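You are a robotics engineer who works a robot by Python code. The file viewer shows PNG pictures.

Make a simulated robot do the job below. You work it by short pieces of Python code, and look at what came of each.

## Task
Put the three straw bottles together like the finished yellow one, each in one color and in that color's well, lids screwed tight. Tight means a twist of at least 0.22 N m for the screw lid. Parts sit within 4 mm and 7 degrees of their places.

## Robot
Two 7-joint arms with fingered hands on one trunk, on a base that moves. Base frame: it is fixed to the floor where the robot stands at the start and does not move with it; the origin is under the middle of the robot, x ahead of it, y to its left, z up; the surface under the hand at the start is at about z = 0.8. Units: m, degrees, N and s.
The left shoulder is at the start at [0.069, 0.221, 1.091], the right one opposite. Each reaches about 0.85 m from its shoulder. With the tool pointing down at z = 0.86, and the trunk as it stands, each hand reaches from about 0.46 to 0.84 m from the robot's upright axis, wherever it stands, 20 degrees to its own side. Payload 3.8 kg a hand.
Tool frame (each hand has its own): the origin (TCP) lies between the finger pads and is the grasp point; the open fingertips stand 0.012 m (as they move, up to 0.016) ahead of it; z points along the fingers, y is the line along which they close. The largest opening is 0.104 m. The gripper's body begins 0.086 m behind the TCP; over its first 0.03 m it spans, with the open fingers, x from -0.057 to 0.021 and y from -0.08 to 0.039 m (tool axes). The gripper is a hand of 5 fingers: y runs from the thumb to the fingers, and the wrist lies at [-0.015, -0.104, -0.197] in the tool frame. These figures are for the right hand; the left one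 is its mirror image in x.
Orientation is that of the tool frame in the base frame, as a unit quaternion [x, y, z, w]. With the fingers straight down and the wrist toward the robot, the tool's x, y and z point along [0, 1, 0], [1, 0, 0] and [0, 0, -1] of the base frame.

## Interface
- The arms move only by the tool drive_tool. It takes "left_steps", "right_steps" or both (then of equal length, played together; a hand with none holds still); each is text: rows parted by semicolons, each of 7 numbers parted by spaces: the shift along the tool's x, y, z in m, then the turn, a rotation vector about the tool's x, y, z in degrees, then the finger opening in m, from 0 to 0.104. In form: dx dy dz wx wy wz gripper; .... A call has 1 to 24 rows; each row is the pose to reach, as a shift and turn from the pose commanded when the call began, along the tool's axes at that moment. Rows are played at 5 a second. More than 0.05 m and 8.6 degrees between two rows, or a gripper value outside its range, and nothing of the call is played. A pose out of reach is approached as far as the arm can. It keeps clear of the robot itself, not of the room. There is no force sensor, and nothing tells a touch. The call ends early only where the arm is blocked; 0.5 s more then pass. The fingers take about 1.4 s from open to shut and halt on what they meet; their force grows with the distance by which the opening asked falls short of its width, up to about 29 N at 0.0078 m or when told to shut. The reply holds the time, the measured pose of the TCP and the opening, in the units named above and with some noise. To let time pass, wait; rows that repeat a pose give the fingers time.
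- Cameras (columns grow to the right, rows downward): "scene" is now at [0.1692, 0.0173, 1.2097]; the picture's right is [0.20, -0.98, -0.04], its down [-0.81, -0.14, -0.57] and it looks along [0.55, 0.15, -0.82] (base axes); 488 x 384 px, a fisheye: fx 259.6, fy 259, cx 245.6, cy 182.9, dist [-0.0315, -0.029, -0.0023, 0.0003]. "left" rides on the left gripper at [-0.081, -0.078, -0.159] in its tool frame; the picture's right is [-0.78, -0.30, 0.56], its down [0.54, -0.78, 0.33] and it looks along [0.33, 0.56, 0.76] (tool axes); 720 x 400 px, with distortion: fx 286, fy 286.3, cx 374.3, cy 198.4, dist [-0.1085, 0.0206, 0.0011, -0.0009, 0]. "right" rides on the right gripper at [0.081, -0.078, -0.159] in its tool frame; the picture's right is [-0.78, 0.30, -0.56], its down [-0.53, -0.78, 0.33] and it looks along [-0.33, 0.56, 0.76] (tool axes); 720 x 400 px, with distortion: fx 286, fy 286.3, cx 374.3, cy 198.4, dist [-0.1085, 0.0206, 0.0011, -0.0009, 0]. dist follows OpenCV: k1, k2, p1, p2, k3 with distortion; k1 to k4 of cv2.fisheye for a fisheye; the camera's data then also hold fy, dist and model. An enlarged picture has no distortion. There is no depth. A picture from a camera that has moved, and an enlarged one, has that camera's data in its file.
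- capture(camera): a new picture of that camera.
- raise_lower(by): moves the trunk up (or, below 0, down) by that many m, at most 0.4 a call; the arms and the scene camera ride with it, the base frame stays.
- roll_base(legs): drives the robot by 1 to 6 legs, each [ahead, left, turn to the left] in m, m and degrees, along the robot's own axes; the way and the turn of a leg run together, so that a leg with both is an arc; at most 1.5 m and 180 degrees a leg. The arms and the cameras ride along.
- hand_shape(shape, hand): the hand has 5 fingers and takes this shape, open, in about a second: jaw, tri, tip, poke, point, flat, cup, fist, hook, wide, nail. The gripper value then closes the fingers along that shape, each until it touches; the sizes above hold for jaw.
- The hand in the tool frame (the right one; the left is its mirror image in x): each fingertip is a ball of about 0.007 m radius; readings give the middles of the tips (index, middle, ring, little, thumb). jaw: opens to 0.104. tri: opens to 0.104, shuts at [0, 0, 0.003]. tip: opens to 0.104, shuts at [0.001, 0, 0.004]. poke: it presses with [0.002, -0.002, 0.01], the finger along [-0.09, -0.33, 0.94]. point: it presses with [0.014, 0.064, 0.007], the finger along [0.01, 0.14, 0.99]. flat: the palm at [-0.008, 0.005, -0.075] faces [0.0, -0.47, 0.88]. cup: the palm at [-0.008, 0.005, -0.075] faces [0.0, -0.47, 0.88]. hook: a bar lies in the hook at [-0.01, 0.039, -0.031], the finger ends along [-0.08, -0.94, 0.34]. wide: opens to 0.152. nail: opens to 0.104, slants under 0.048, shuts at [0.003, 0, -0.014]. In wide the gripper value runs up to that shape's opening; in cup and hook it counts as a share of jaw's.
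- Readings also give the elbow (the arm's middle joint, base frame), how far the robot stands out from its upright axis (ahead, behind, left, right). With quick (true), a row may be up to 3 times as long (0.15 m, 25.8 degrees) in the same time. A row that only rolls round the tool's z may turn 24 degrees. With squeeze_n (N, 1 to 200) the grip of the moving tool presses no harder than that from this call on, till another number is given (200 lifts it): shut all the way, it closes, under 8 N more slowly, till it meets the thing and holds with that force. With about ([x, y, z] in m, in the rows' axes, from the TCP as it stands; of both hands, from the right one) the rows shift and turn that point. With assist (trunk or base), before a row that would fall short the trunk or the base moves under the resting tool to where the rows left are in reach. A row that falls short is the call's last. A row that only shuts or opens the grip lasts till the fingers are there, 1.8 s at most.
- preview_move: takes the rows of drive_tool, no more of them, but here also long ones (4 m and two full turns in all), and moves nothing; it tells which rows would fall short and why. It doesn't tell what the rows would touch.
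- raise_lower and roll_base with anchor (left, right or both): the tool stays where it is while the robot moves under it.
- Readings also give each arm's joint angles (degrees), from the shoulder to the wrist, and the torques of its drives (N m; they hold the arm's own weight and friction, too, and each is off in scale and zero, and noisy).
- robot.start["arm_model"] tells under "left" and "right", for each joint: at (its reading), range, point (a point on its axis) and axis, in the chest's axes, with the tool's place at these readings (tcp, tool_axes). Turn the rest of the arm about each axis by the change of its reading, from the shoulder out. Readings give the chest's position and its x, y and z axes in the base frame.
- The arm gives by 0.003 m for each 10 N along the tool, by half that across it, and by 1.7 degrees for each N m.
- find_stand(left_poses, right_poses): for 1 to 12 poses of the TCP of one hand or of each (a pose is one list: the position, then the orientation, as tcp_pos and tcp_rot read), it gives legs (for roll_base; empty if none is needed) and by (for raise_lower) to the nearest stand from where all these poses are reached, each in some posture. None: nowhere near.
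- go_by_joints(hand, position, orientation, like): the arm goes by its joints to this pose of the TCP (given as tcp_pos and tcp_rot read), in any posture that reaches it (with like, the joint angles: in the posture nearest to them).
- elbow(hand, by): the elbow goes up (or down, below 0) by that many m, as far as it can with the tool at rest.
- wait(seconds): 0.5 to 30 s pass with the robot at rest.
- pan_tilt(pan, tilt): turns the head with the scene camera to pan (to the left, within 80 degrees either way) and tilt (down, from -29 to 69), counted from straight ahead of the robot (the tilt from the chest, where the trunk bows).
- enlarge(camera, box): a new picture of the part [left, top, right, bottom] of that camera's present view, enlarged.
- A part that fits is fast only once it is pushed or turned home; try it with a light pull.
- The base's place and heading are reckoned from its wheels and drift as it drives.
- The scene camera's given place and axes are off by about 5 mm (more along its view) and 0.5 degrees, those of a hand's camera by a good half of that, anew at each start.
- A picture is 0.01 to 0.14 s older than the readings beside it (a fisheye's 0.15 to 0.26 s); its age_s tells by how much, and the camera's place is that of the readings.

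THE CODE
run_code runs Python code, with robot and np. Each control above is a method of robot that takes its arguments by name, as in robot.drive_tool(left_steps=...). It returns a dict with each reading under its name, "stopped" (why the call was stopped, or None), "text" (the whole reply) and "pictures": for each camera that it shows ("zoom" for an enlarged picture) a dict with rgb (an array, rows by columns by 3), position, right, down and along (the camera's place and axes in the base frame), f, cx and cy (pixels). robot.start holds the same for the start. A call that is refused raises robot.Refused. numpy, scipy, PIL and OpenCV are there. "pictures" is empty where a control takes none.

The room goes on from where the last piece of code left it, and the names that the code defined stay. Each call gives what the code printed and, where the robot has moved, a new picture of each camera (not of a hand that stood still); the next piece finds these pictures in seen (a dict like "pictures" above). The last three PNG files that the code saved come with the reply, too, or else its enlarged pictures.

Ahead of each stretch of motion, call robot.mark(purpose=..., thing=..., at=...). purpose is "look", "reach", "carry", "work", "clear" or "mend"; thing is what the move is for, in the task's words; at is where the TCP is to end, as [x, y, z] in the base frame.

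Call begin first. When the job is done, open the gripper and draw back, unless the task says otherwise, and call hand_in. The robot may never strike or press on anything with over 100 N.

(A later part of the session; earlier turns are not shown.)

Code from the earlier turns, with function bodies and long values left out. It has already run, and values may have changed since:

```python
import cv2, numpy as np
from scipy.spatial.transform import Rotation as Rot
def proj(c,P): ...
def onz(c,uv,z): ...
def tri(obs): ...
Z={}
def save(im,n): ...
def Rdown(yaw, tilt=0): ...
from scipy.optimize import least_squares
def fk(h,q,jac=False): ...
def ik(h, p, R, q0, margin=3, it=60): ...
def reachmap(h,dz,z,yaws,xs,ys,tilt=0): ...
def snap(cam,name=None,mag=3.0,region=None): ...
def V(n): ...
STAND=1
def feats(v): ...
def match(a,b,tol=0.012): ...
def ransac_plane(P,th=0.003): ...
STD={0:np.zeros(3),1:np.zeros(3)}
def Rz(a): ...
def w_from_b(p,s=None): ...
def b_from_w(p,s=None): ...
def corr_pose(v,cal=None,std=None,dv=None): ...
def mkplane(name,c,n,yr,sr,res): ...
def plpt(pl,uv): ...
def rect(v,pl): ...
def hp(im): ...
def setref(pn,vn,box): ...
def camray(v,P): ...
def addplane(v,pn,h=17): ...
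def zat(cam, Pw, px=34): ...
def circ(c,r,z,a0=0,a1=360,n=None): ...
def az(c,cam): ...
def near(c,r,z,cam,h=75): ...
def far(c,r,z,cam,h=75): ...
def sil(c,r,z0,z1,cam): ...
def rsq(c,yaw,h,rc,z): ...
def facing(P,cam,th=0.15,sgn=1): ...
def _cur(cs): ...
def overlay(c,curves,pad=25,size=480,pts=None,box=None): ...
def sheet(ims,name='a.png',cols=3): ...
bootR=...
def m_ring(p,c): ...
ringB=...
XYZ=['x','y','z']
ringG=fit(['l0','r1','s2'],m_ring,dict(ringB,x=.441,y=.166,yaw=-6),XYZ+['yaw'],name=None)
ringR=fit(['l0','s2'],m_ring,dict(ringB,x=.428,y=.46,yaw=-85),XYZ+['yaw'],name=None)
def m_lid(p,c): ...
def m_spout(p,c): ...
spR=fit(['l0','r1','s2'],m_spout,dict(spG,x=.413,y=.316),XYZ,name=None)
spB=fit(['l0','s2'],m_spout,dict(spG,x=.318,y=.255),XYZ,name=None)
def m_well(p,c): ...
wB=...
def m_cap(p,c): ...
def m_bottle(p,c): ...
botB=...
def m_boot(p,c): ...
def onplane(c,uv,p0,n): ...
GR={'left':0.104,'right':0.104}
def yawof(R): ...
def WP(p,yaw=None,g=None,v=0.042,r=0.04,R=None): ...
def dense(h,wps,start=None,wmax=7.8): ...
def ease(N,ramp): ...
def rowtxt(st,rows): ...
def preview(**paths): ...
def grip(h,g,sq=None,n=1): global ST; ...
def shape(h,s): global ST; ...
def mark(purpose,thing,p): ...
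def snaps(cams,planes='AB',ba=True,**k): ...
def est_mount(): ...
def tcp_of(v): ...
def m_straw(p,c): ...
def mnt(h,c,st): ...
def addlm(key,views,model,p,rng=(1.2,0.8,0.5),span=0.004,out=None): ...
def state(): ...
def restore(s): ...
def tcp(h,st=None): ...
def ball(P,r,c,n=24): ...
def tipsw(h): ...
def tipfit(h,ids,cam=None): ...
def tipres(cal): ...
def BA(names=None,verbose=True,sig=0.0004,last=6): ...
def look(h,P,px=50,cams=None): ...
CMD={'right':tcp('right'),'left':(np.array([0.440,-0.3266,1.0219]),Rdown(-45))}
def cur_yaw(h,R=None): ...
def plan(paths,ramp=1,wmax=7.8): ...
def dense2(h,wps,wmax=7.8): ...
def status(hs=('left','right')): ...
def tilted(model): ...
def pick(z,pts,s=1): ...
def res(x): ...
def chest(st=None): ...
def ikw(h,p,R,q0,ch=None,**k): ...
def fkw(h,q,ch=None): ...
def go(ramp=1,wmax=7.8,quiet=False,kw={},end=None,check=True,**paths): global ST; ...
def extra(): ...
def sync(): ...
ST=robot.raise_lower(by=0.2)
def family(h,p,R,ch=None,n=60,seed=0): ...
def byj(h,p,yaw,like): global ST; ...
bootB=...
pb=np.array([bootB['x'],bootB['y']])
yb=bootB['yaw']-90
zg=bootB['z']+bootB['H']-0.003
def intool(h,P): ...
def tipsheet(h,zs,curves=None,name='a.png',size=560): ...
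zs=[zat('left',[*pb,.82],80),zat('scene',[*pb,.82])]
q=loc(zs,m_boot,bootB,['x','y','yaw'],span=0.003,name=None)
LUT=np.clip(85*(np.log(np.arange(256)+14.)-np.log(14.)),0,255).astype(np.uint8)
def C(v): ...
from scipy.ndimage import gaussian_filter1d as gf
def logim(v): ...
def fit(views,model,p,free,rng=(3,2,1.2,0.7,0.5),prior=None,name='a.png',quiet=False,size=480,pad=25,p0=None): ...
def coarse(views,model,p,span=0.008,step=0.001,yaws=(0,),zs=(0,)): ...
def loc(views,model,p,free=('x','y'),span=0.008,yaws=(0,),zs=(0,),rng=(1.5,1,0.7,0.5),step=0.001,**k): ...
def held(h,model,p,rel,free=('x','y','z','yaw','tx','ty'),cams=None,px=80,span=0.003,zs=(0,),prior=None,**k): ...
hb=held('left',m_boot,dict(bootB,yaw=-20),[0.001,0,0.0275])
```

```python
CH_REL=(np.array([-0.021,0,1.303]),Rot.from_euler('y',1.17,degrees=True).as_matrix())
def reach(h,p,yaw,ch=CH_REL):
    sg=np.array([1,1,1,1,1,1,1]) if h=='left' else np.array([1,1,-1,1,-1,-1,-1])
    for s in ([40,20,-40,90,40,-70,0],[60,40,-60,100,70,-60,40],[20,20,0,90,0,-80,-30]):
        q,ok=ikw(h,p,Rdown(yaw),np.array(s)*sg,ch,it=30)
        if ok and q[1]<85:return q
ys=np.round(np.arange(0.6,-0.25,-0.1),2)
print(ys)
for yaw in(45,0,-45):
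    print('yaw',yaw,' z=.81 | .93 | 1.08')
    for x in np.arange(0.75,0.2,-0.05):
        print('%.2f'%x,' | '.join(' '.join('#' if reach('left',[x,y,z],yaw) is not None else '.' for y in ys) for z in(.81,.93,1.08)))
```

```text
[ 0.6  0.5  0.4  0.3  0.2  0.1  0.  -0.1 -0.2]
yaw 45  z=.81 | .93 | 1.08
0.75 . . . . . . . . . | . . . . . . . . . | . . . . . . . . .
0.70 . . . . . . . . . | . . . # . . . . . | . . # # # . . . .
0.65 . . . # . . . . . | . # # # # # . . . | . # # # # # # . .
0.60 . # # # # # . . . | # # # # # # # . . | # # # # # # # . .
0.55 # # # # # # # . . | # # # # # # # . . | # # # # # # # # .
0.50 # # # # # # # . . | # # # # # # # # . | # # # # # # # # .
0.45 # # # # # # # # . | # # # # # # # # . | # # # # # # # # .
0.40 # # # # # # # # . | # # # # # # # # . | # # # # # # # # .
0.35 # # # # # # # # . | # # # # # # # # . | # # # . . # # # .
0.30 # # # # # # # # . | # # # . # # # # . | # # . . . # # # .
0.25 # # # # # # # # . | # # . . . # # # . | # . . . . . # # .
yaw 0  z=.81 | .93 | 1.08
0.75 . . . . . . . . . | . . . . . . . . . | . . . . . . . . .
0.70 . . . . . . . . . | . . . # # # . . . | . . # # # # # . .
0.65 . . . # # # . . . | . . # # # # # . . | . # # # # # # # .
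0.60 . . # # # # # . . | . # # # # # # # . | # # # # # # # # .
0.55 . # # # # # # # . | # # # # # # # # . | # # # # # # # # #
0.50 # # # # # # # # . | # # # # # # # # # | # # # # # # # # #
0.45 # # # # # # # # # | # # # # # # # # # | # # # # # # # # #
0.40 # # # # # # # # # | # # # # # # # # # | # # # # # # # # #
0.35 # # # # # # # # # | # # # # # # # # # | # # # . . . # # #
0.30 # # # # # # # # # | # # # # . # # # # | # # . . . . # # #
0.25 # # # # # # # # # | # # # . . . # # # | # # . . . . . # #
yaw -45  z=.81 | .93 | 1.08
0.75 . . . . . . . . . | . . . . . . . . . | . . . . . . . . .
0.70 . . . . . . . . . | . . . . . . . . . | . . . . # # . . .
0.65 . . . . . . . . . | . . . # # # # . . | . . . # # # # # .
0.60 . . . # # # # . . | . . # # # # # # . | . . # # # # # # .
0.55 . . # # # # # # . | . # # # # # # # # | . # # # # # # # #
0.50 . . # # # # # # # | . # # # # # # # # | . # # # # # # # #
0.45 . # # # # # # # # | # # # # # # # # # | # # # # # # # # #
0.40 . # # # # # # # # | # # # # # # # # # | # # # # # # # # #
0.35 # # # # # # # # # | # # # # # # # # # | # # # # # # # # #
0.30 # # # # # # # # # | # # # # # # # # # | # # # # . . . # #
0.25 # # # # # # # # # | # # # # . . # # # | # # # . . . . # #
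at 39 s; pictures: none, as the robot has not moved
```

```python
ringB=loc(['l0','r1','s2'],m_ring,ringB,XYZ+['yaw','H'],zs=(0,.002,.004),span=.004,name=None)
ZT=ringB['z'];print('ZT',ZT)
ringG=loc(['l0','r1','s2'],m_ring,dict(ringG,z=ZT),XYZ+['yaw'],span=.004,name=None)
ringR=loc(['l0','s2'],m_ring,dict(ringR,z=ZT),XYZ+['yaw'],span=.004,name=None)
bootR=loc(['l0','r1','s2'],m_boot,dict(bootB,x=bootR['x'],y=bootR['y'],yaw=bootR['yaw'],z=ZT),XYZ+['yaw'],span=.004,name=None)
bootG=loc(['l0'],m_boot,dict(bootR,x=.628,y=.618,yaw=0,z=ZT),['x','y','yaw'],span=.012,yaws=range(-10,11,2),name=None)
botB=loc(['l0','s2'],m_bottle,dict(botB,z=ZT),['x','y','H','Hs','yaw','h'],span=.004,name=None)
PA=onz(C('s2'),np.array([856,570])/.55,ZT+.13);PC=onz(C('s2'),np.array([397,351])/.55,ZT+.13);print(PA,PC)
botA=loc(['s2'],m_bottle,dict(botB,x=PA[0],y=PA[1],yaw=0),['x','y','yaw'],yaws=range(-45,45,3),span=.005,name=None)
botC=loc(['s2'],m_bottle,dict(botB,x=PC[0],y=PC[1],yaw=0),['x','y','yaw'],yaws=range(-45,45,3),span=.005,name=None)
sheet(bootG['_ims']+botB['_ims']+botA['_ims']+botC['_ims']+bootR['_ims'][:1])
c=C('s2');print('pedestal',onz(c,np.array([[900,391],[650,302]])/.55,ZT))
print(tri([(C('l0'),np.array([747,340])/.55),(c,np.array([629,244])/.55)]),tri([(C('l0'),np.array([1153,42])/.55),(c,np.array([918,324])/.55)]))
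```

```text
{'x': 0.4184, 'y': 0.2431, 'z': 0.8014, 'yaw': 20.8676, 'H': 0.0072} n 784 med mm 0.14
ZT 0.8013674416753814
{'x': 0.4401, 'y': 0.1668, 'z': 0.8009, 'yaw': -5.5019} n 792 med mm 0.13
{'x': 0.4242, 'y': 0.4606, 'z': 0.8009, 'yaw': -84.1602} n 530 med mm 0.15
{'x': 0.5514, 'y': 0.2548, 'z': 0.8023, 'yaw': 47.9517} n 244 med mm 0.14
{'x': 0.6251, 'y': 0.6173, 'yaw': -1.577} n 83 med mm 0.12
{'x': 0.5362, 'y': 0.5024, 'H': 0.1283, 'Hs': 0.1045, 'yaw': 63.6533, 'h': 0.0235} n 334 med mm 0.12
[0.3024 0.0546 0.9314] [0.2444 0.5725 0.9314]
{'x': 0.3057, 'y': 0.0546, 'yaw': -0.1788} n 151 med mm 0.12
{'x': 0.2453, 'y': 0.5781, 'yaw': 26.9099} n 182 med mm 0.13
pedestal [[0.6194 0.1155 0.8014]
 [0.6126 0.5171 0.8014]]
(array([0.5985, 0.5256, 0.9045]), [0.0034, 0.0034]) (array([0.6148, 0.1267, 0.8955]), [0.0006, 0.0006])
at 39 s; pictures: a.png
```

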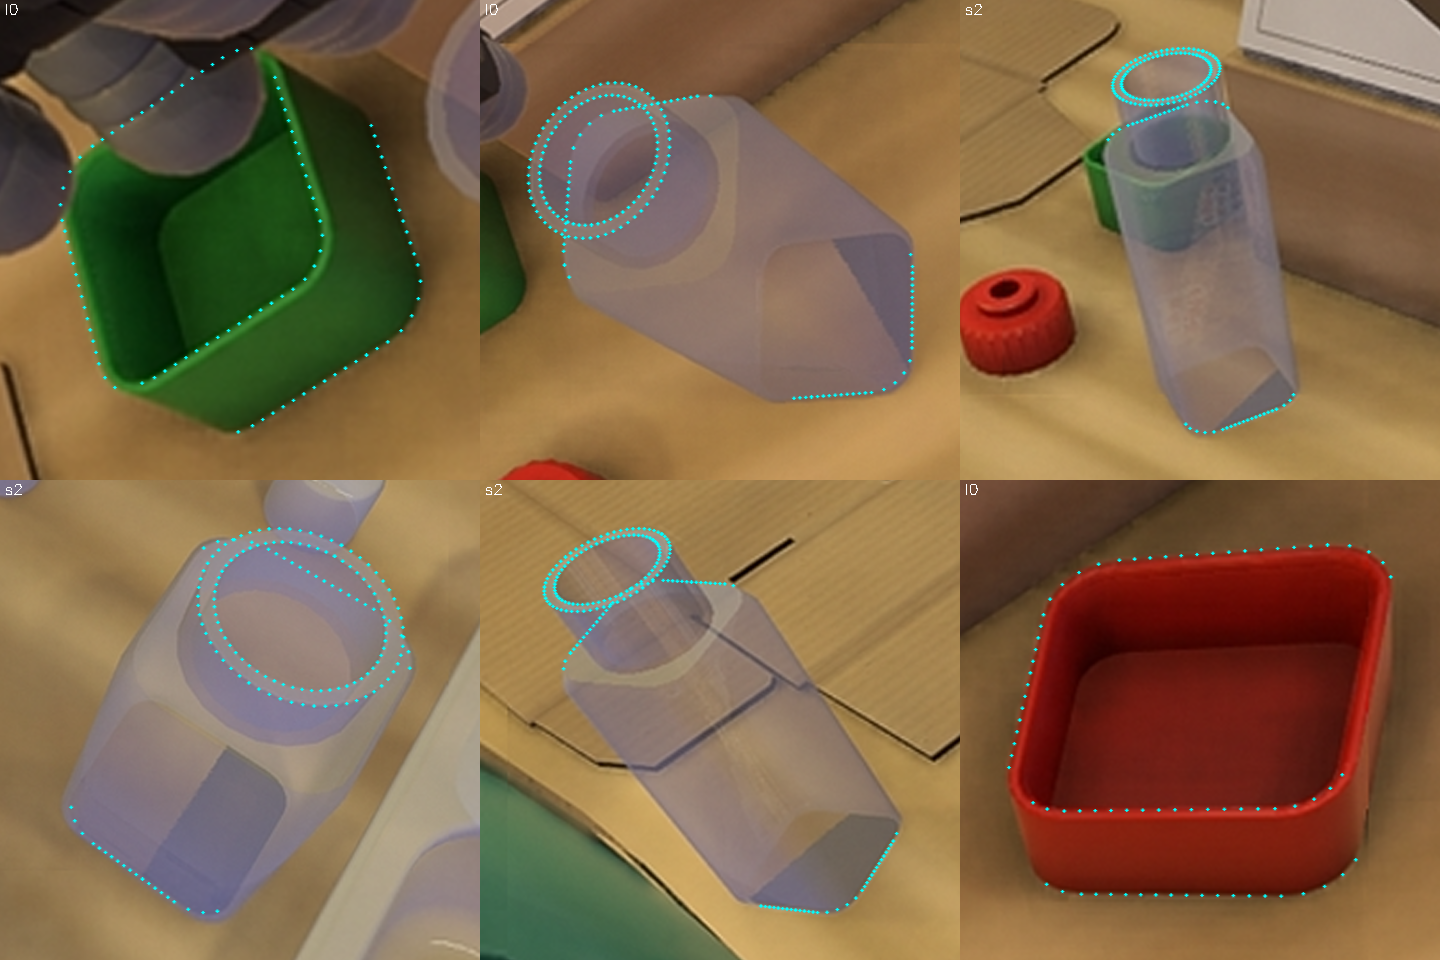

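```python
def chest_at(x,y,dz):
    t=dz/0.2;return (np.array([x+0.030+(-0.051)*t+0.012*t*(1-t),y,1.099+0.204*t]),Rot.from_euler('y',11.9-10.73*t,degrees=True).as_matrix())
need=[('bootG','left',[.625,.617,.829],-1.6),('bootR_r','right',[.551,.255,.829],48),('bootR_l','left',[.551,.255,.829],-42),('botB','left',[.536,.502,.91],-26),('botC','left',[.245,.578,.91],27),('botC^','left',[.245,.578,.98],27),('botA','right',[.306,.055,.91],0),('botA^','right',[.306,.055,.98],0),
 ('lidR','left',[.515,.607,.815],0),('wR.97l','left',[.244,.423,.98],0),('wB.98l','left',[.244,.333,.98],0),('wG.83l','left',[.244,.242,.84],0),('wG.98r','right',[.244,.242,.98],0),('wB1.1r','right',[.244,.333,1.1],20),('wG1.1r','right',[.244,.242,1.1],-20),('wR1.1l','left',[.244,.423,1.1],20),('wR1.03l','left',[.244,.423,1.04],0),('wG1.03r','right',[.244,.242,1.04],0)]
for dz in(0.1,0.15,0.2):
    for x in(-0.06,-0.10,-0.14):
        for y in(0.33,):
            ch=chest_at(x,y,dz);print(dz,x,y,[n_ for n_,h,p,yaw in need if reach(h,p,yaw,ch) is None])
```

```text
0.1 -0.06 0.33 ['botC', 'botC^', 'botA', 'botA^', 'wR.97l', 'wB.98l', 'wG.98r', 'wB1.1r', 'wG1.1r', 'wR1.1l', 'wR1.03l', 'wG1.03r']
0.1 -0.1 0.33 ['botC', 'botC^', 'botA^', 'wR.97l', 'wG.98r', 'wG1.1r', 'wR1.1l', 'wR1.03l', 'wG1.03r']
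0.1 -0.14 0.33 ['bootG', 'bootR_l', 'botC', 'botC^', 'wR.97l', 'wG.98r', 'wR1.03l', 'wG1.03r']
0.15 -0.06 0.33 ['botC', 'botC^', 'botA^', 'wR.97l', 'wG.98r', 'wB1.1r', 'wG1.1r', 'wR1.1l', 'wR1.03l', 'wG1.03r']
0.15 -0.1 0.33 ['bootG', 'bootR_l', 'botC', 'botC^', 'wR.97l', 'wG.98r', 'wG1.1r', 'wR1.1l', 'wR1.03l', 'wG1.03r']
0.15 -0.14 0.33 ['bootG', 'bootR_r', 'bootR_l', 'botC^']
0.2 -0.06 0.33 ['bootG', 'bootR_l', 'botC^', 'wR.97l', 'wG.98r', 'wB1.1r', 'wG1.1r', 'wR1.1l', 'wR1.03l', 'wG1.03r']
0.2 -0.1 0.33 ['bootG', 'bootR_r', 'bootR_l', 'botC^', 'wR1.03l', 'wG1.03r']
0.2 -0.14 0.33 ['bootG', 'bootR_r', 'bootR_l']
at 39 s; pictures: none, as the robot has not moved
```

```python
def basew():
    x,y,a=ST['robot x, y, heading'];p=w_from_b([x,y,0]);return p[:2],a+np.degrees(STD[STAND][2])
def pv_at(stand,h,pts,show=True):
    # pts: list of (x,y,z,yaw) in the world, as if the robot stood at stand
    b,a=basew();Rr=Rz(np.radians(a));rows=[]
    for x,y,z,yaw in pts:
        p=Rr@np.array([x-stand[0],y-stand[1],z])+[*b,0];rows.append((p,Rdown(yaw+a),GR[h]))
    t=robot.preview_move(**{h+'_steps':rowtxt(CMD[h],rows)})['text'];t=t.split('\n')[0]
    if show:print(stand,t)
    return t
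seq=[(.30,.333,.92,0),(.244,.333,.88,0),(.244,.333,.838,0),(.244,.333,.88,0),(.40,.45,.93,0),(.48,.62,.93,0),(.625,.617,.88,-1.6),(.625,.617,.829,-1.6),(.625,.617,.89,-1.6),(.48,.62,.91,0),(.33,.30,.91,0),(.244,.242,.88,0),(.244,.242,.838,0),(.244,.242,.88,0),(.551,.255,.88,-42),(.551,.255,.829,-42),(.53,.255,.88,-42),(.244,.423,.88,0),(.244,.423,.838,0),(.244,.423,.9,0)]
for s in((-0.0,0.33),(-0.02,0.33),(-0.02,0.38),(-0.04,0.38),(-0.02,0.28)):pv_at(s,'left',seq)
```

```text
(-0.0, 0.33) every row is in reach
(-0.02, 0.33) every row is in reach
(-0.02, 0.38) every row is in reach
(-0.04, 0.38) left hand would fall short: row 16 (row 16: the arm is stretched; short by 0.027 m and 0.0 degrees; another posture of the arm reaches the last pose; with assist the robot looks for a place from which the rows are in reach)
(-0.02, 0.28) every row is in reach
at 39 s; pictures: scene
```

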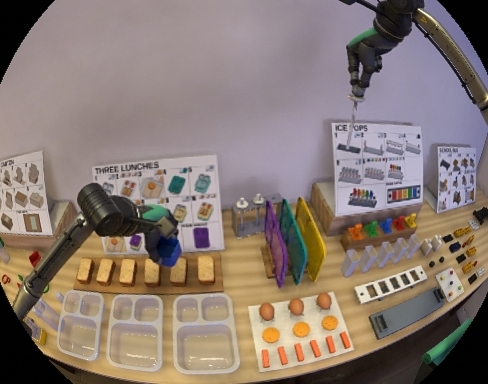

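```python
def rollto(x,y,head=0,via=None):
    global ST,STAND
    b,a=basew();d=Rz(np.radians(a)).T@np.array([x-b[0],y-b[1],0])
    ST=robot.roll_base(legs=[[float(d[0]),float(d[1]),0.0]]);extra()
    STD[STAND+1]=STD[STAND].copy();STAND+=1;print(ST['clock'],ST['stopped'],ST['robot x, y, heading'])
def restand(cams=('left','right','scene'),planes='AB'):
    vs=snaps(cams,planes,last=len(cams));sync();print('base',basew());return vs
mark('carry','blue boot',[0.45,0.415,1.03])
rollto(-0.015,0.30)
ST=robot.pan_tilt(pan=0,tilt=55)
vs=restand();status();print(ST['right_fingertips'])
save(cv2.resize(vs[2]['rgb'],None,fx=0.6,fy=0.6,interpolation=cv2.INTER_AREA),'scene.png')
```

```text
44.4 None [-0.0202, 0.3124, 1.5]
l13 [57, 0]
r14 [78, 20]
s15 [75, 77]
left t mm [-1.37 -0.47 -3.64] r deg [-0.28   0.265 -0.147]
right t mm [ 0.21 -0.53 -0.13] r deg [ 0.305 -0.049  0.098]
scene t mm [ 2.73 -1.28  3.9 ] r deg [0.194 0.046 0.213]
stands {1: [1.3, 8.57, -0.11], 2: [-1.27, -5.51, -0.25]} tips [-0.  -0.6  0.  -0.1 -0.1  0.   0.3 -0.2  0.   0.2 -0.1  0. ]
l13 57 med mrad 0.08 [ 0.2  -0.32  0.22] [0.012 0.011 0.012]
r14 98 med mrad 0.10 [-0.28 -0.56 -0.81] [ 0.028 -0.028  0.003]
s15 152 med mrad 0.09 [0.44 0.19 0.1 ] [-0.012  0.018  0.015]
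obj outliers [('bootB', 's12', np.float64(0.6))]
base (array([-0.0201,  0.3069]), np.float64(1.2490418311576068))
left p [0.445  0.4212 1.0329] yaw -19.36 tilt [-0.07  0.02] err mm [0. 0. 0.] deg [0. 0. 0.] w 0.0533 
   q [37.3, 41.0, -42.7, 117.9, 37.8, -79.0, 31.8] elb [0.145 0.705 1.128] tq [16.02, 2.4, 6.48, 3.9, -0.34, 0.67, -0.16]
right p [0.5102 0.021  1.3394] yaw 0.80 tilt [-0.1   0.14] err mm [0. 0. 0.] deg [0. 0. 0.] w 0.0002 
   q [97.5, 56.0, -58.3, 92.2, -106.6, 96.3, -149.0] elb [ 0.188 -0.14   1.341] tq [15.95, -0.2, 5.01, -1.4, -0.31, -0.7, 0.15]
[[0.008, -0.003, 0.0019], [-0.0105, 0.0087, 0.0044], [-0.0246, -0.004, -0.0652], [-0.0371, -0.0063, -0.0701], [0.0009, -0.0068, 0.0031]]
at 46 s; pictures: scene, right, left, scene.png
```

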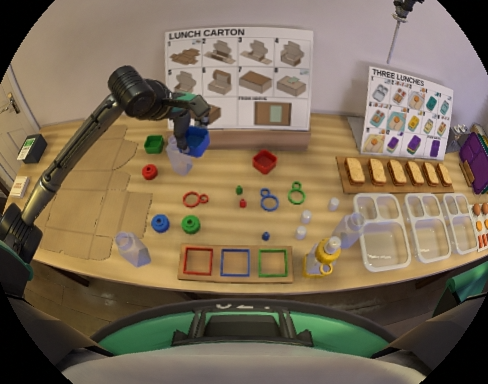

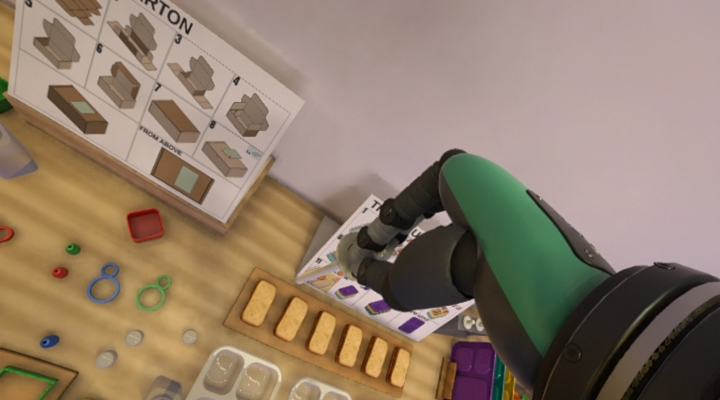

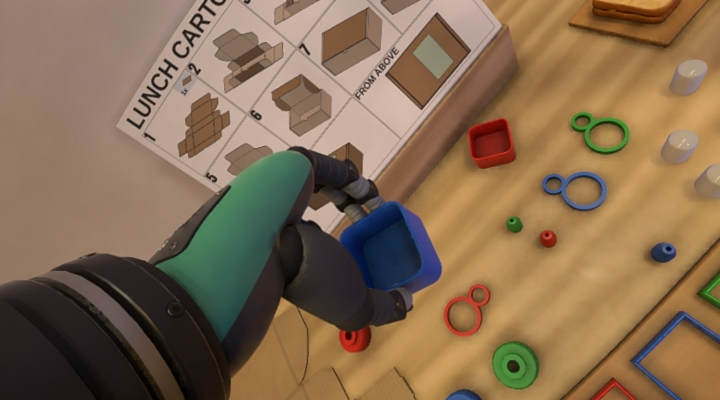

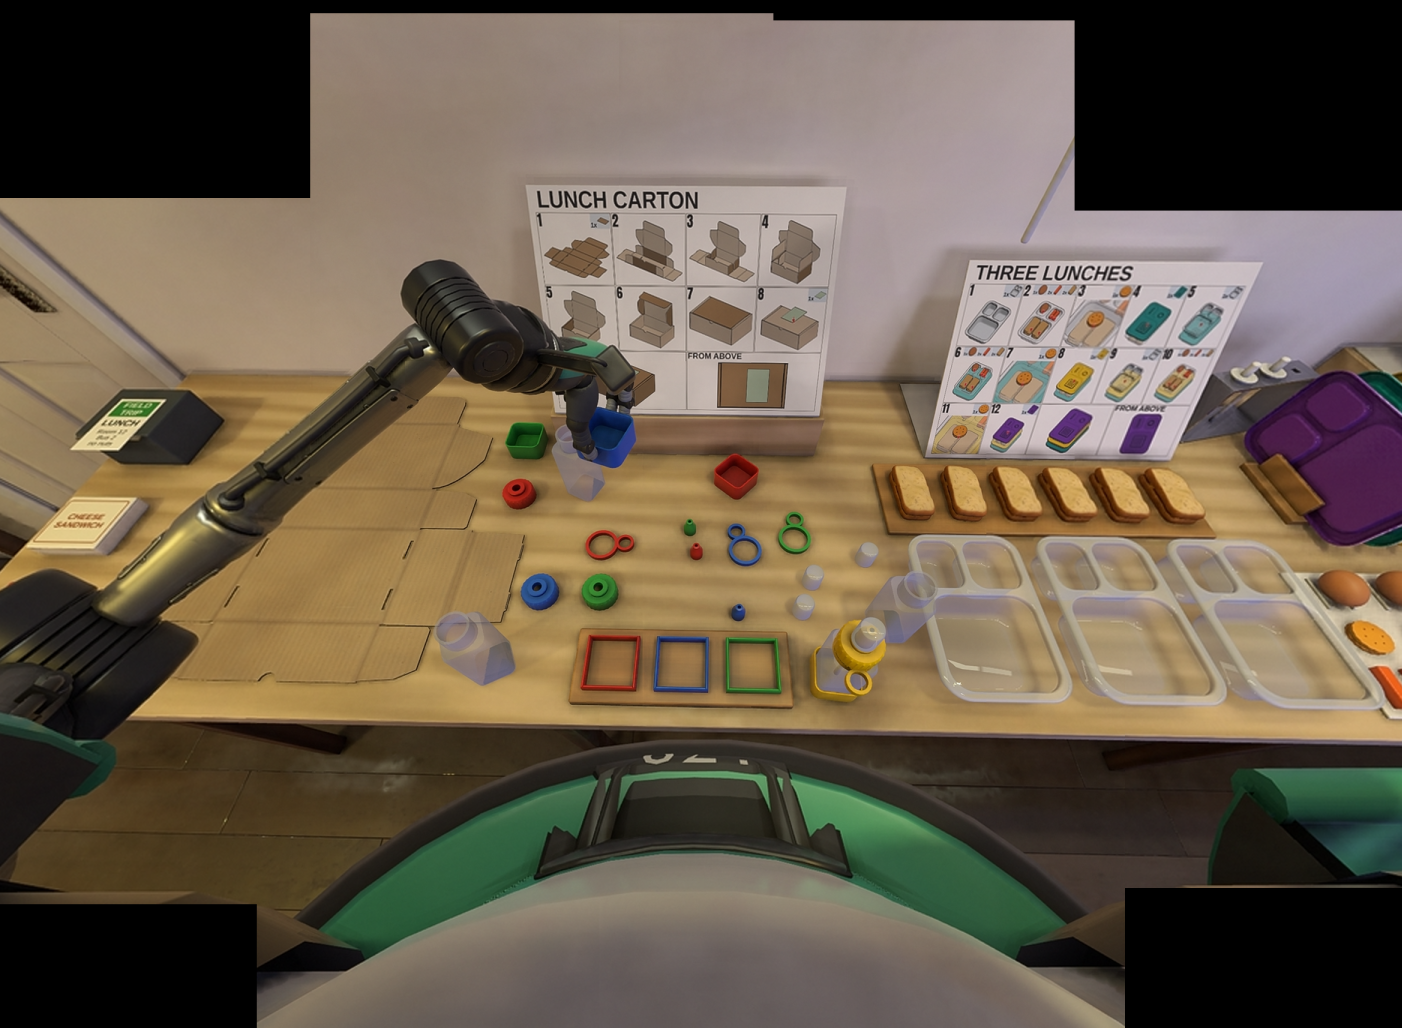

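```python
for nm in('spG','spR'):globals()[nm]=loc(['l0','r1','s2'],m_spout,dict(globals()[nm],z=ZT,H=.027),['x','y','H'],span=.004,name=None)
spB=loc(['l0','s2'],m_spout,dict(spB,z=ZT,H=spR['H']),['x','y'],span=.004,name=None)
for nm in('lidG','lidB','lidR'):globals()[nm]=loc(['l0','s2'],m_lid,dict(globals()[nm],z=ZT),['x','y','H'],span=.004,name=None)
o=[]
OBJ={'ringB':m_ring,'ringG':m_ring,'ringR':m_ring,'spG':m_spout,'spR':m_spout,'spB':m_spout,'lidG':m_lid,'lidB':m_lid,'lidR':m_lid,'bootR':m_boot}
for k,vv in dict(ringB='l13 r14 s15',ringG='l13 r14 s15',ringR='l13 s15',spG='l13 r14 s15',spR='l13 r14 s15',spB='l13 r14 s15',lidG='l13 s15',lidB='s15',lidR='l0 s2 s15',bootR='l0 r1 s2 l13 r14 s15').items():
    addlm(k,vv.split(),OBJ[k],globals()[k],out=o)
sheet([cv2.resize(i,(220,220),interpolation=cv2.INTER_AREA) for i in o],'a.png',cols=7);BA(last=3)
zw=[zat('scene',[.244,y,.81]) for y in(.423,.333,.242)]
save(np.hstack([z['rgb'][:480,:480] for z in zw]),'b.png')
zy=zat('scene',[.235,.14,.9]);save(cv2.resize(zy['rgb'],None,fx=2,fy=2,interpolation=cv2.INTER_CUBIC),'c.png')
```

```text
{'x': 0.4542, 'y': 0.3276, 'H': 0.027} n 304 med mm 0.11
{'x': 0.4123, 'y': 0.3165, 'H': 0.0271} n 309 med mm 0.10
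{'x': 0.3176, 'y': 0.256} n 209 med mm 0.12
{'x': 0.3444, 'y': 0.4511, 'H': 0.0252} n 358 med mm 0.15
{'x': 0.3432, 'y': 0.5362, 'H': 0.0252} n 359 med mm 0.17
{'x': 0.5146, 'y': 0.6071, 'H': 0.0247} n 341 med mm 0.19
ringB l13 -0.22 -0.42; ringB r14 -0.08 0.14; ringB s15 -0.12 0.24; 
ringG l13 -0.14 -0.41; ringG r14 0.02 0.15; ringG s15 -0.07 0.03; 
ringR l13 -0.48 -0.07; ringR s15 0.05 0.08; 
spG l13 -0.20 -0.24; spG r14 -0.03 -0.18; spG s15 0.19 0.07; 
spR l13 -0.21 -0.25; spR r14 0.15 -0.03; spR s15 0.18 0.23; 
spB l13 -0.25 -0.35; spB r14 0.12 -0.04; spB s15 0.13 0.25; 
lidG l13 -0.38 -0.11; lidG s15 0.05 -0.14; 
lidB s15 -0.06 0.02; 
lidR l0 -0.14 -0.09; lidR s2 -0.13 0.47; lidR s15 -0.00 -0.12; 
bootR l0 0.03 -0.09; bootR r1 -0.21 0.07; bootR s2 0.08 0.07; bootR l13 -0.16 -0.08; bootR r14 0.11 0.08; bootR s15 0.35 0.11; 
left t mm [-1.26 -0.37 -3.63] r deg [-0.259  0.243 -0.142]
right t mm [ 0.26 -0.58 -0.16] r deg [ 0.299 -0.055  0.096]
scene t mm [ 2.75 -1.37  3.87] r deg [0.19  0.045 0.214]
stands {1: [1.28, 8.66, -0.11], 2: [-1.22, -5.45, -0.26]} tips [-0.1 -0.6  0.  -0.1 -0.1  0.   0.3 -0.2 -0.   0.2 -0.1  0. ]
l13 65 med mrad 0.08 [ 0.23 -0.19  0.39] [ 0.034 -0.002  0.022]
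r14 104 med mrad 0.09 [-0.25 -0.56 -0.82] [ 0.027 -0.032 -0.002]
s15 162 med mrad 0.09 [0.53 0.2  0.05] [-0.016  0.015  0.009]
obj outliers [('bootB', 's12', np.float64(0.6))]
at 46 s; pictures: a.png, b.png, c.png
```

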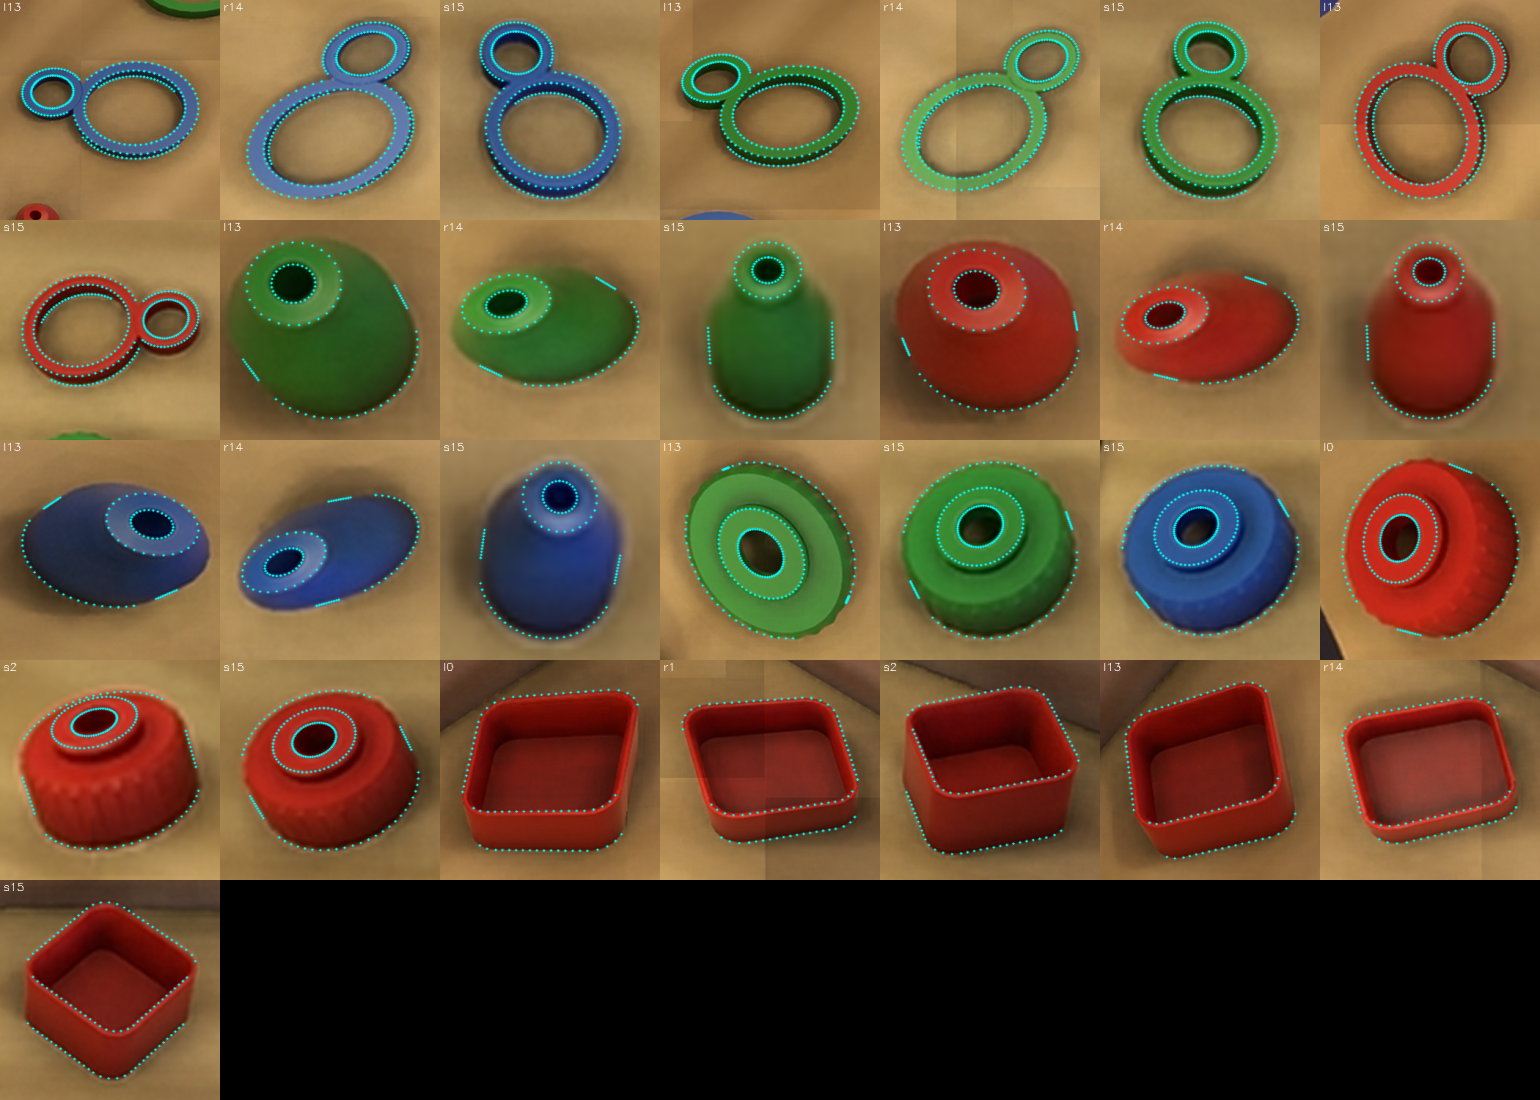

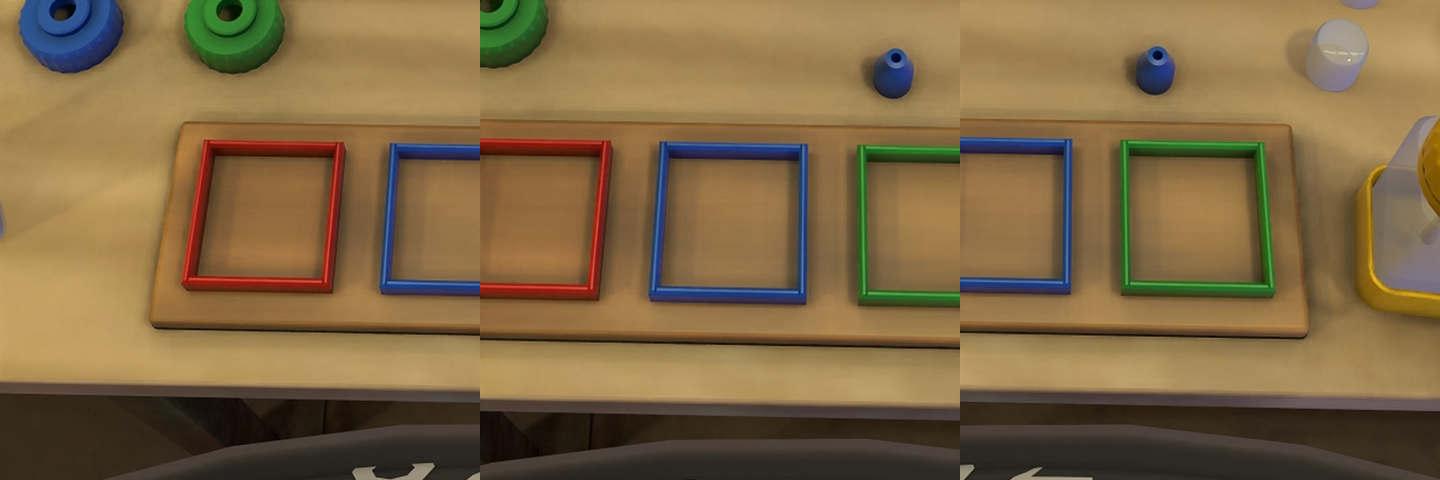

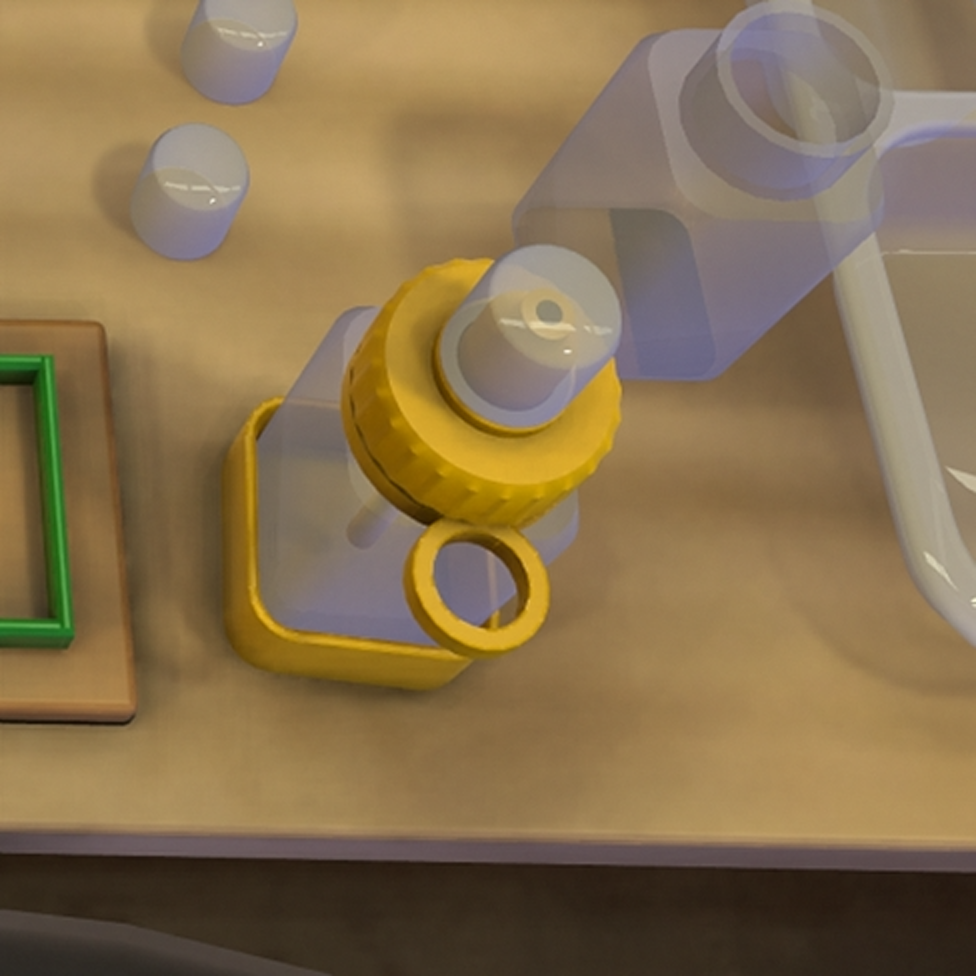

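```python
def m_well(p,c):
    xy=np.array([p['x'],p['y']]);zt=p['z']+p['H']
    return [facing(rsq(xy,p['yaw'],p['h']-.0003,0.0005,zt-.0008),c,0.2,-1),facing(rsq(xy,p['yaw'],p['hi']+.0003,0.0005,zt-.0008),c,0.2),facing(rsq(xy,p['yaw'],p['h'],0.0005,p['z']),c,0.3),facing(rsq(xy,p['yaw'],p['hi'],0.0005,p['z']),c,0.3,-1)]
zl=zat('left',[.244,.333,.81],60)
wB=loc([zw[1],zl,'l0','s2'],m_well,dict(wB,x=.2435,y=.332,z=.809,H=.015,h=.034,hi=.0305),XYZ+['H','yaw','h','hi'],name=None,zs=(-.002,0,.002),span=.003)
wR=loc([zw[0],'l0','s2'],m_well,dict(wB,y=wB['y']+.09),['x','y','yaw'],name=None,span=.003)
wG=loc([zw[2],'r14','s2'],m_well,dict(wB,y=wB['y']-.09),['x','y','yaw'],name=None,span=.003)
sheet(wB['_ims']+wR['_ims'][:1]+wG['_ims'][:1],'a.png')
y2=dict(Z['y2'],cam='scene',stand=0,name='y2');cy=C(zy);c2=C(y2)
T,e=tri([(cy,np.array([549,312])/2),(c2,[217,117])]);print('spout top',T,e,T[2]-ZT)
L,e=tri([(cy,np.array([479,585])/2),(c2,[129,317])]);print('loop top',L,e,L[2]-ZT,np.degrees(np.arctan2(L[1]-T[1],L[0]-T[0])))
def m_yel(p,c):
    xy=np.array([p['x'],p['y']]);z=p['z'];a=p['yaw'];l=xy+.0352*np.array([np.cos(np.radians(a)),np.sin(np.radians(a))])
    return [circ(xy,.0023,z+p['zs'],n=20),circ(l,.0094,z+p['zr']),circ(l,.0135,z+p['zr'],a-100,a+100),far(xy,.0128,z+p['zc'],c,70),near(xy,.0133,z+p['zcb'],c,70),near(xy,p['rb'],z+p['zl1'],c,70),near(xy,p['rt'],z+p['zl1'],c,80),near(xy,.0245,z+p['zl0'],c,40),facing(rsq(xy,p['yawb'],.029,.0115,z),c,0.3)]
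yel=fit([zy,y2],m_yel,dict(x=T[0],y=T[1],z=ZT,yaw=np.degrees(np.arctan2(L[1]-T[1],L[0]-T[0])),zs=T[2]-ZT,zr=L[2]-ZT,zc=T[2]-ZT+.002,zcb=T[2]-ZT-.027,rb=.0138,rt=.0225,zl1=T[2]-ZT-.032,zl0=L[2]-ZT+.001,yawb=-8),['x','y','yaw','zs','zr','zc','zcb','zl1','zl0','rt','yawb'],rng=(2,1.2,.7,.5),size=800,name='b.png',pad=10)
```

```text
{'x': 0.2434, 'y': 0.3311, 'z': 0.8122, 'H': 0.0139, 'yaw': 0.1342, 'h': 0.0336, 'hi': 0.0301} n 338 med mm 0.13
{'x': 0.2435, 'y': 0.421, 'yaw': -0.0702} n 305 med mm 0.16
{'x': 0.2436, 'y': 0.2409, 'yaw': 0.2065} n 281 med mm 0.17
spout top [0.2351 0.1365 0.9721] [0.0004, 0.0004] 0.17077983779147632
loop top [0.2    0.1402 0.916 ] [0.0005, 0.0005] 0.11463459219714123 173.9463438700243
{'x': 0.2353, 'y': 0.1368, 'yaw': 174.6177, 'zs': 0.1715, 'zr': 0.1159, 'zc': 0.1733, 'zcb': 0.1426, 'zl1': 0.1389, 'zl0': 0.1156, 'rt': 0.0228, 'yawb': -5.4429} n 534 med mm 0.09
at 46 s; pictures: a.png, b.png
```

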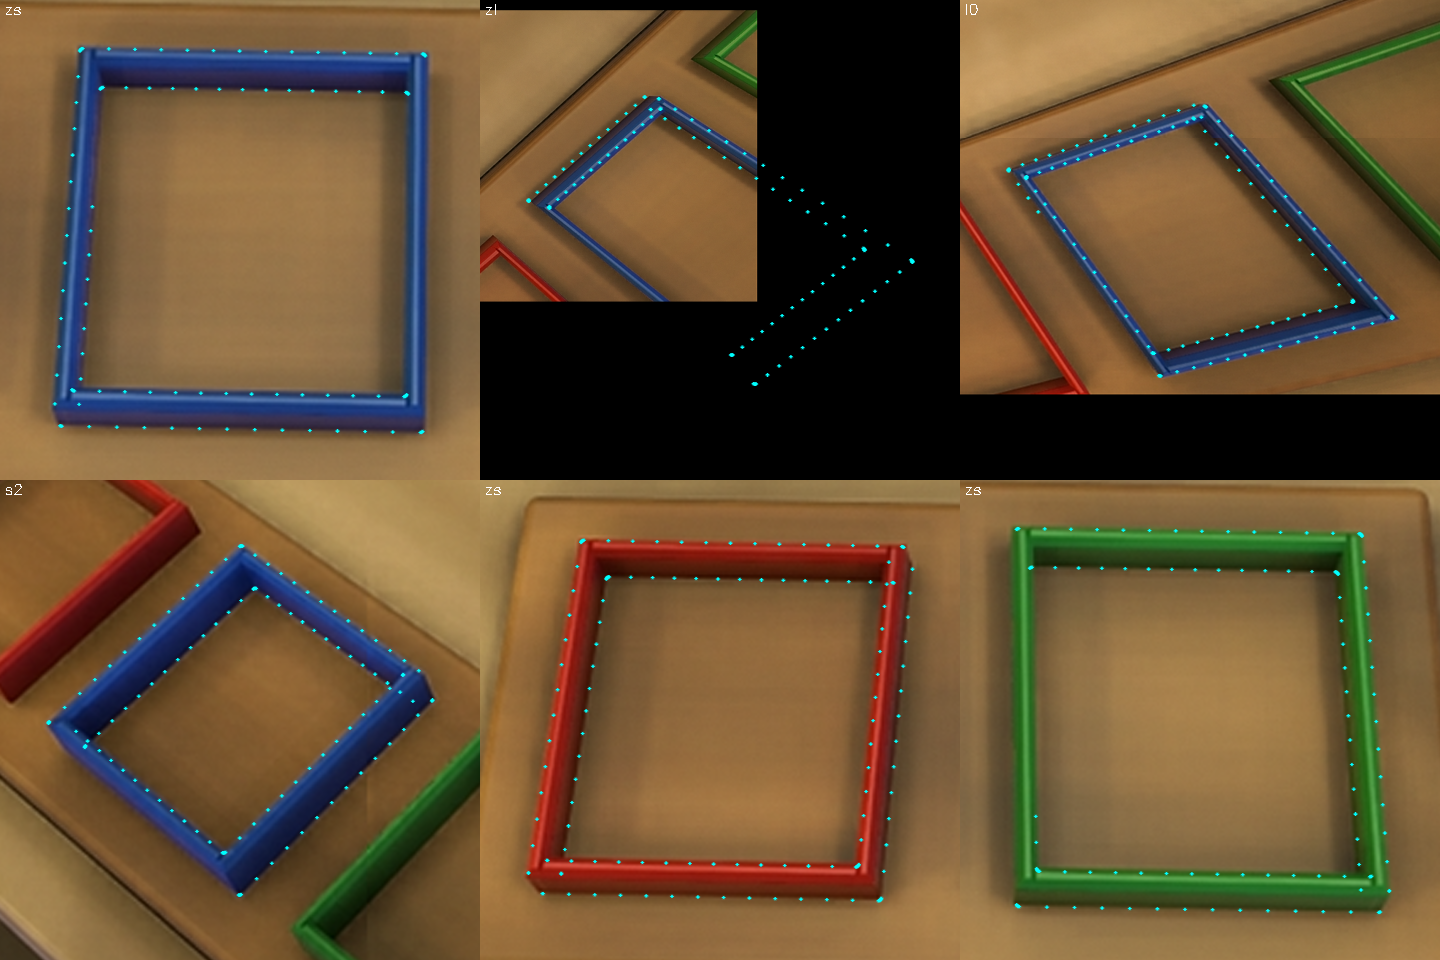

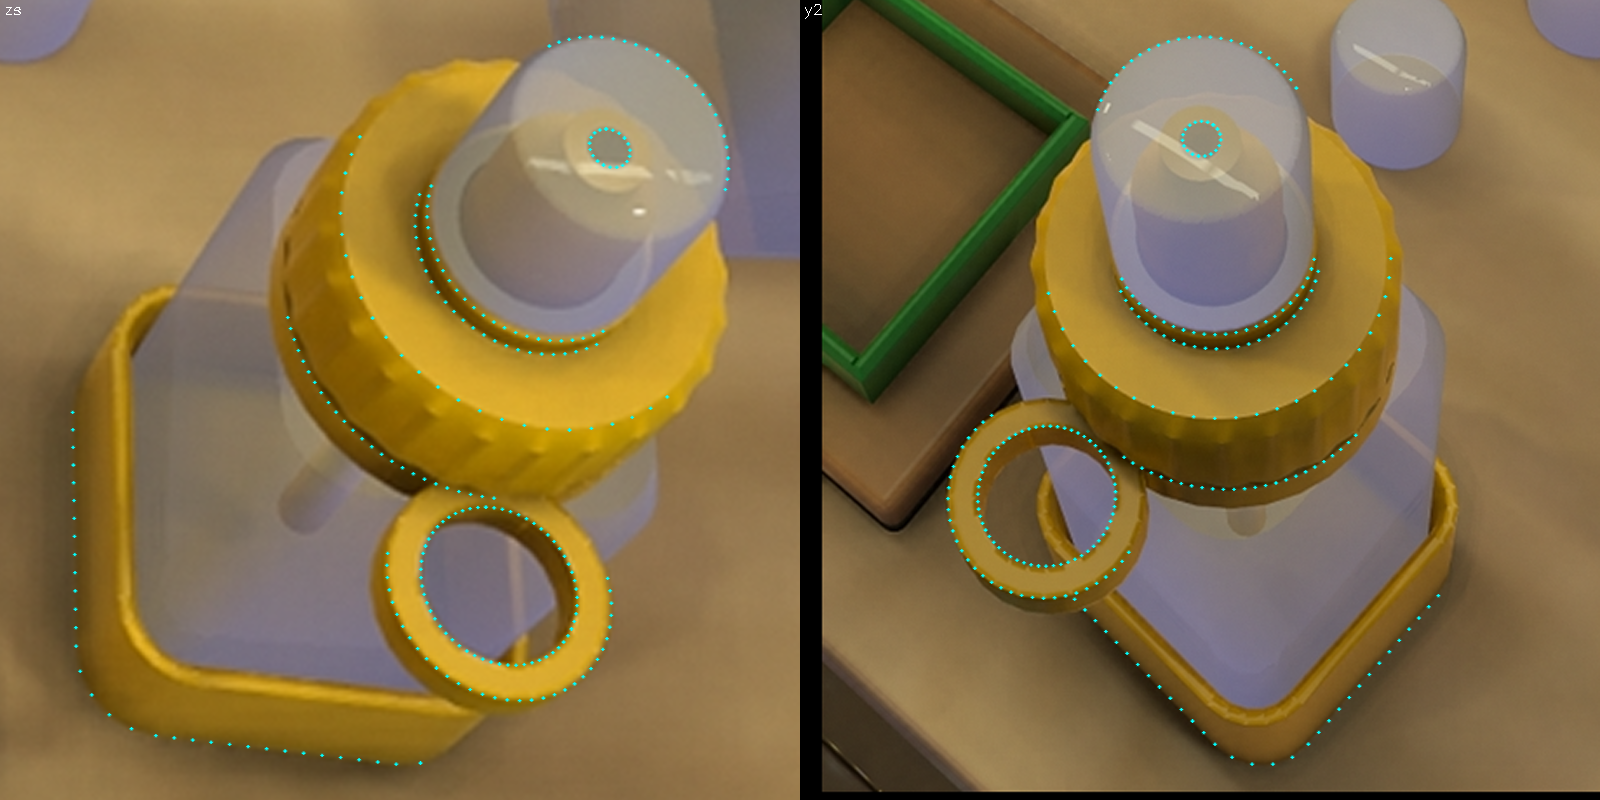

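```python
WELL={'R':np.array([0.2435,0.421]),'B':np.array([0.2435,0.331]),'G':np.array([0.2435,0.241])};ZW=0.812
def tcp_for(q,P,yaw):
    # tool pose that puts a held thing (q['rel']) at P with the tool straight down
    return np.array(P)-Rdown(yaw)@q['rel']
hb=held('left',m_boot,dict(bootB,yaw=-19.3),hb['rel'],name=None)
t_=tcp_for(hb,[*WELL['B'],ZW],0)
mark('carry','blue boot',t_)
go(left=[WP(t_+[0.04,0.01,0.075],0,r=0.04),WP(t_+[0,0,0.04],0,v=0.025,r=0.01),WP(t_+[0,0,0.022],0,v=0.012)])
hb=held('left',m_boot,dict(bootB,yaw=0),hb['rel'],name=None)
zs=[zat('left',[*WELL['B'],ZW+.01],80),zat('scene',[*WELL['B'],ZW+.01])]
w_=loc(zs,m_well,wB,span=0.002,name=None)
sheet([overlay(C(z),m_well(w_,C(z))+tilted(m_boot)(hb,C(z)),size=700,pad=10) for z in zs])
```

```text
{'x': 0.444, 'y': 0.4219, 'z': 1.0055, 'yaw': -19.356, 'tx': -0.3484, 'ty': 0.1507} n 169 med mm 0.12
rel [ 0.0003 -0.0012  0.0274] axis in tool [ 0.0053  0.0006 -1.    ] dyaw 0.01
  NOTE ["left joints allow a turn about the tool's z of: [280.0, -60.0]"]
t 48.1 10 rows
left p [0.247  0.3324 0.8605] yaw 0.01 tilt [-0.08 -0.17] err mm [ 2.3  1.7 -0.9] deg [-0.08 -0.17  0.01] w 0.0529 
   q [9.5, 32.6, -70.0, 125.5, -16.7, -85.3, 72.7] elb [0.039 0.66  1.048] tq [6.13, -0.25, 3.13, 6.72, -0.49, 0.3, -0.12]
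{'x': 0.2459, 'y': 0.3321, 'z': 0.8328, 'yaw': 0.1994, 'tx': -0.2733, 'ty': 0.1651} n 117 med mm 0.09
rel [-0.0003 -0.0011  0.0277] axis in tool [ 0.0034  0.0058 -1.    ] dyaw 0.19
{'x': 0.244, 'y': 0.331} n 132 med mm 0.11
at 48 s; pictures: scene, left, a.png
```

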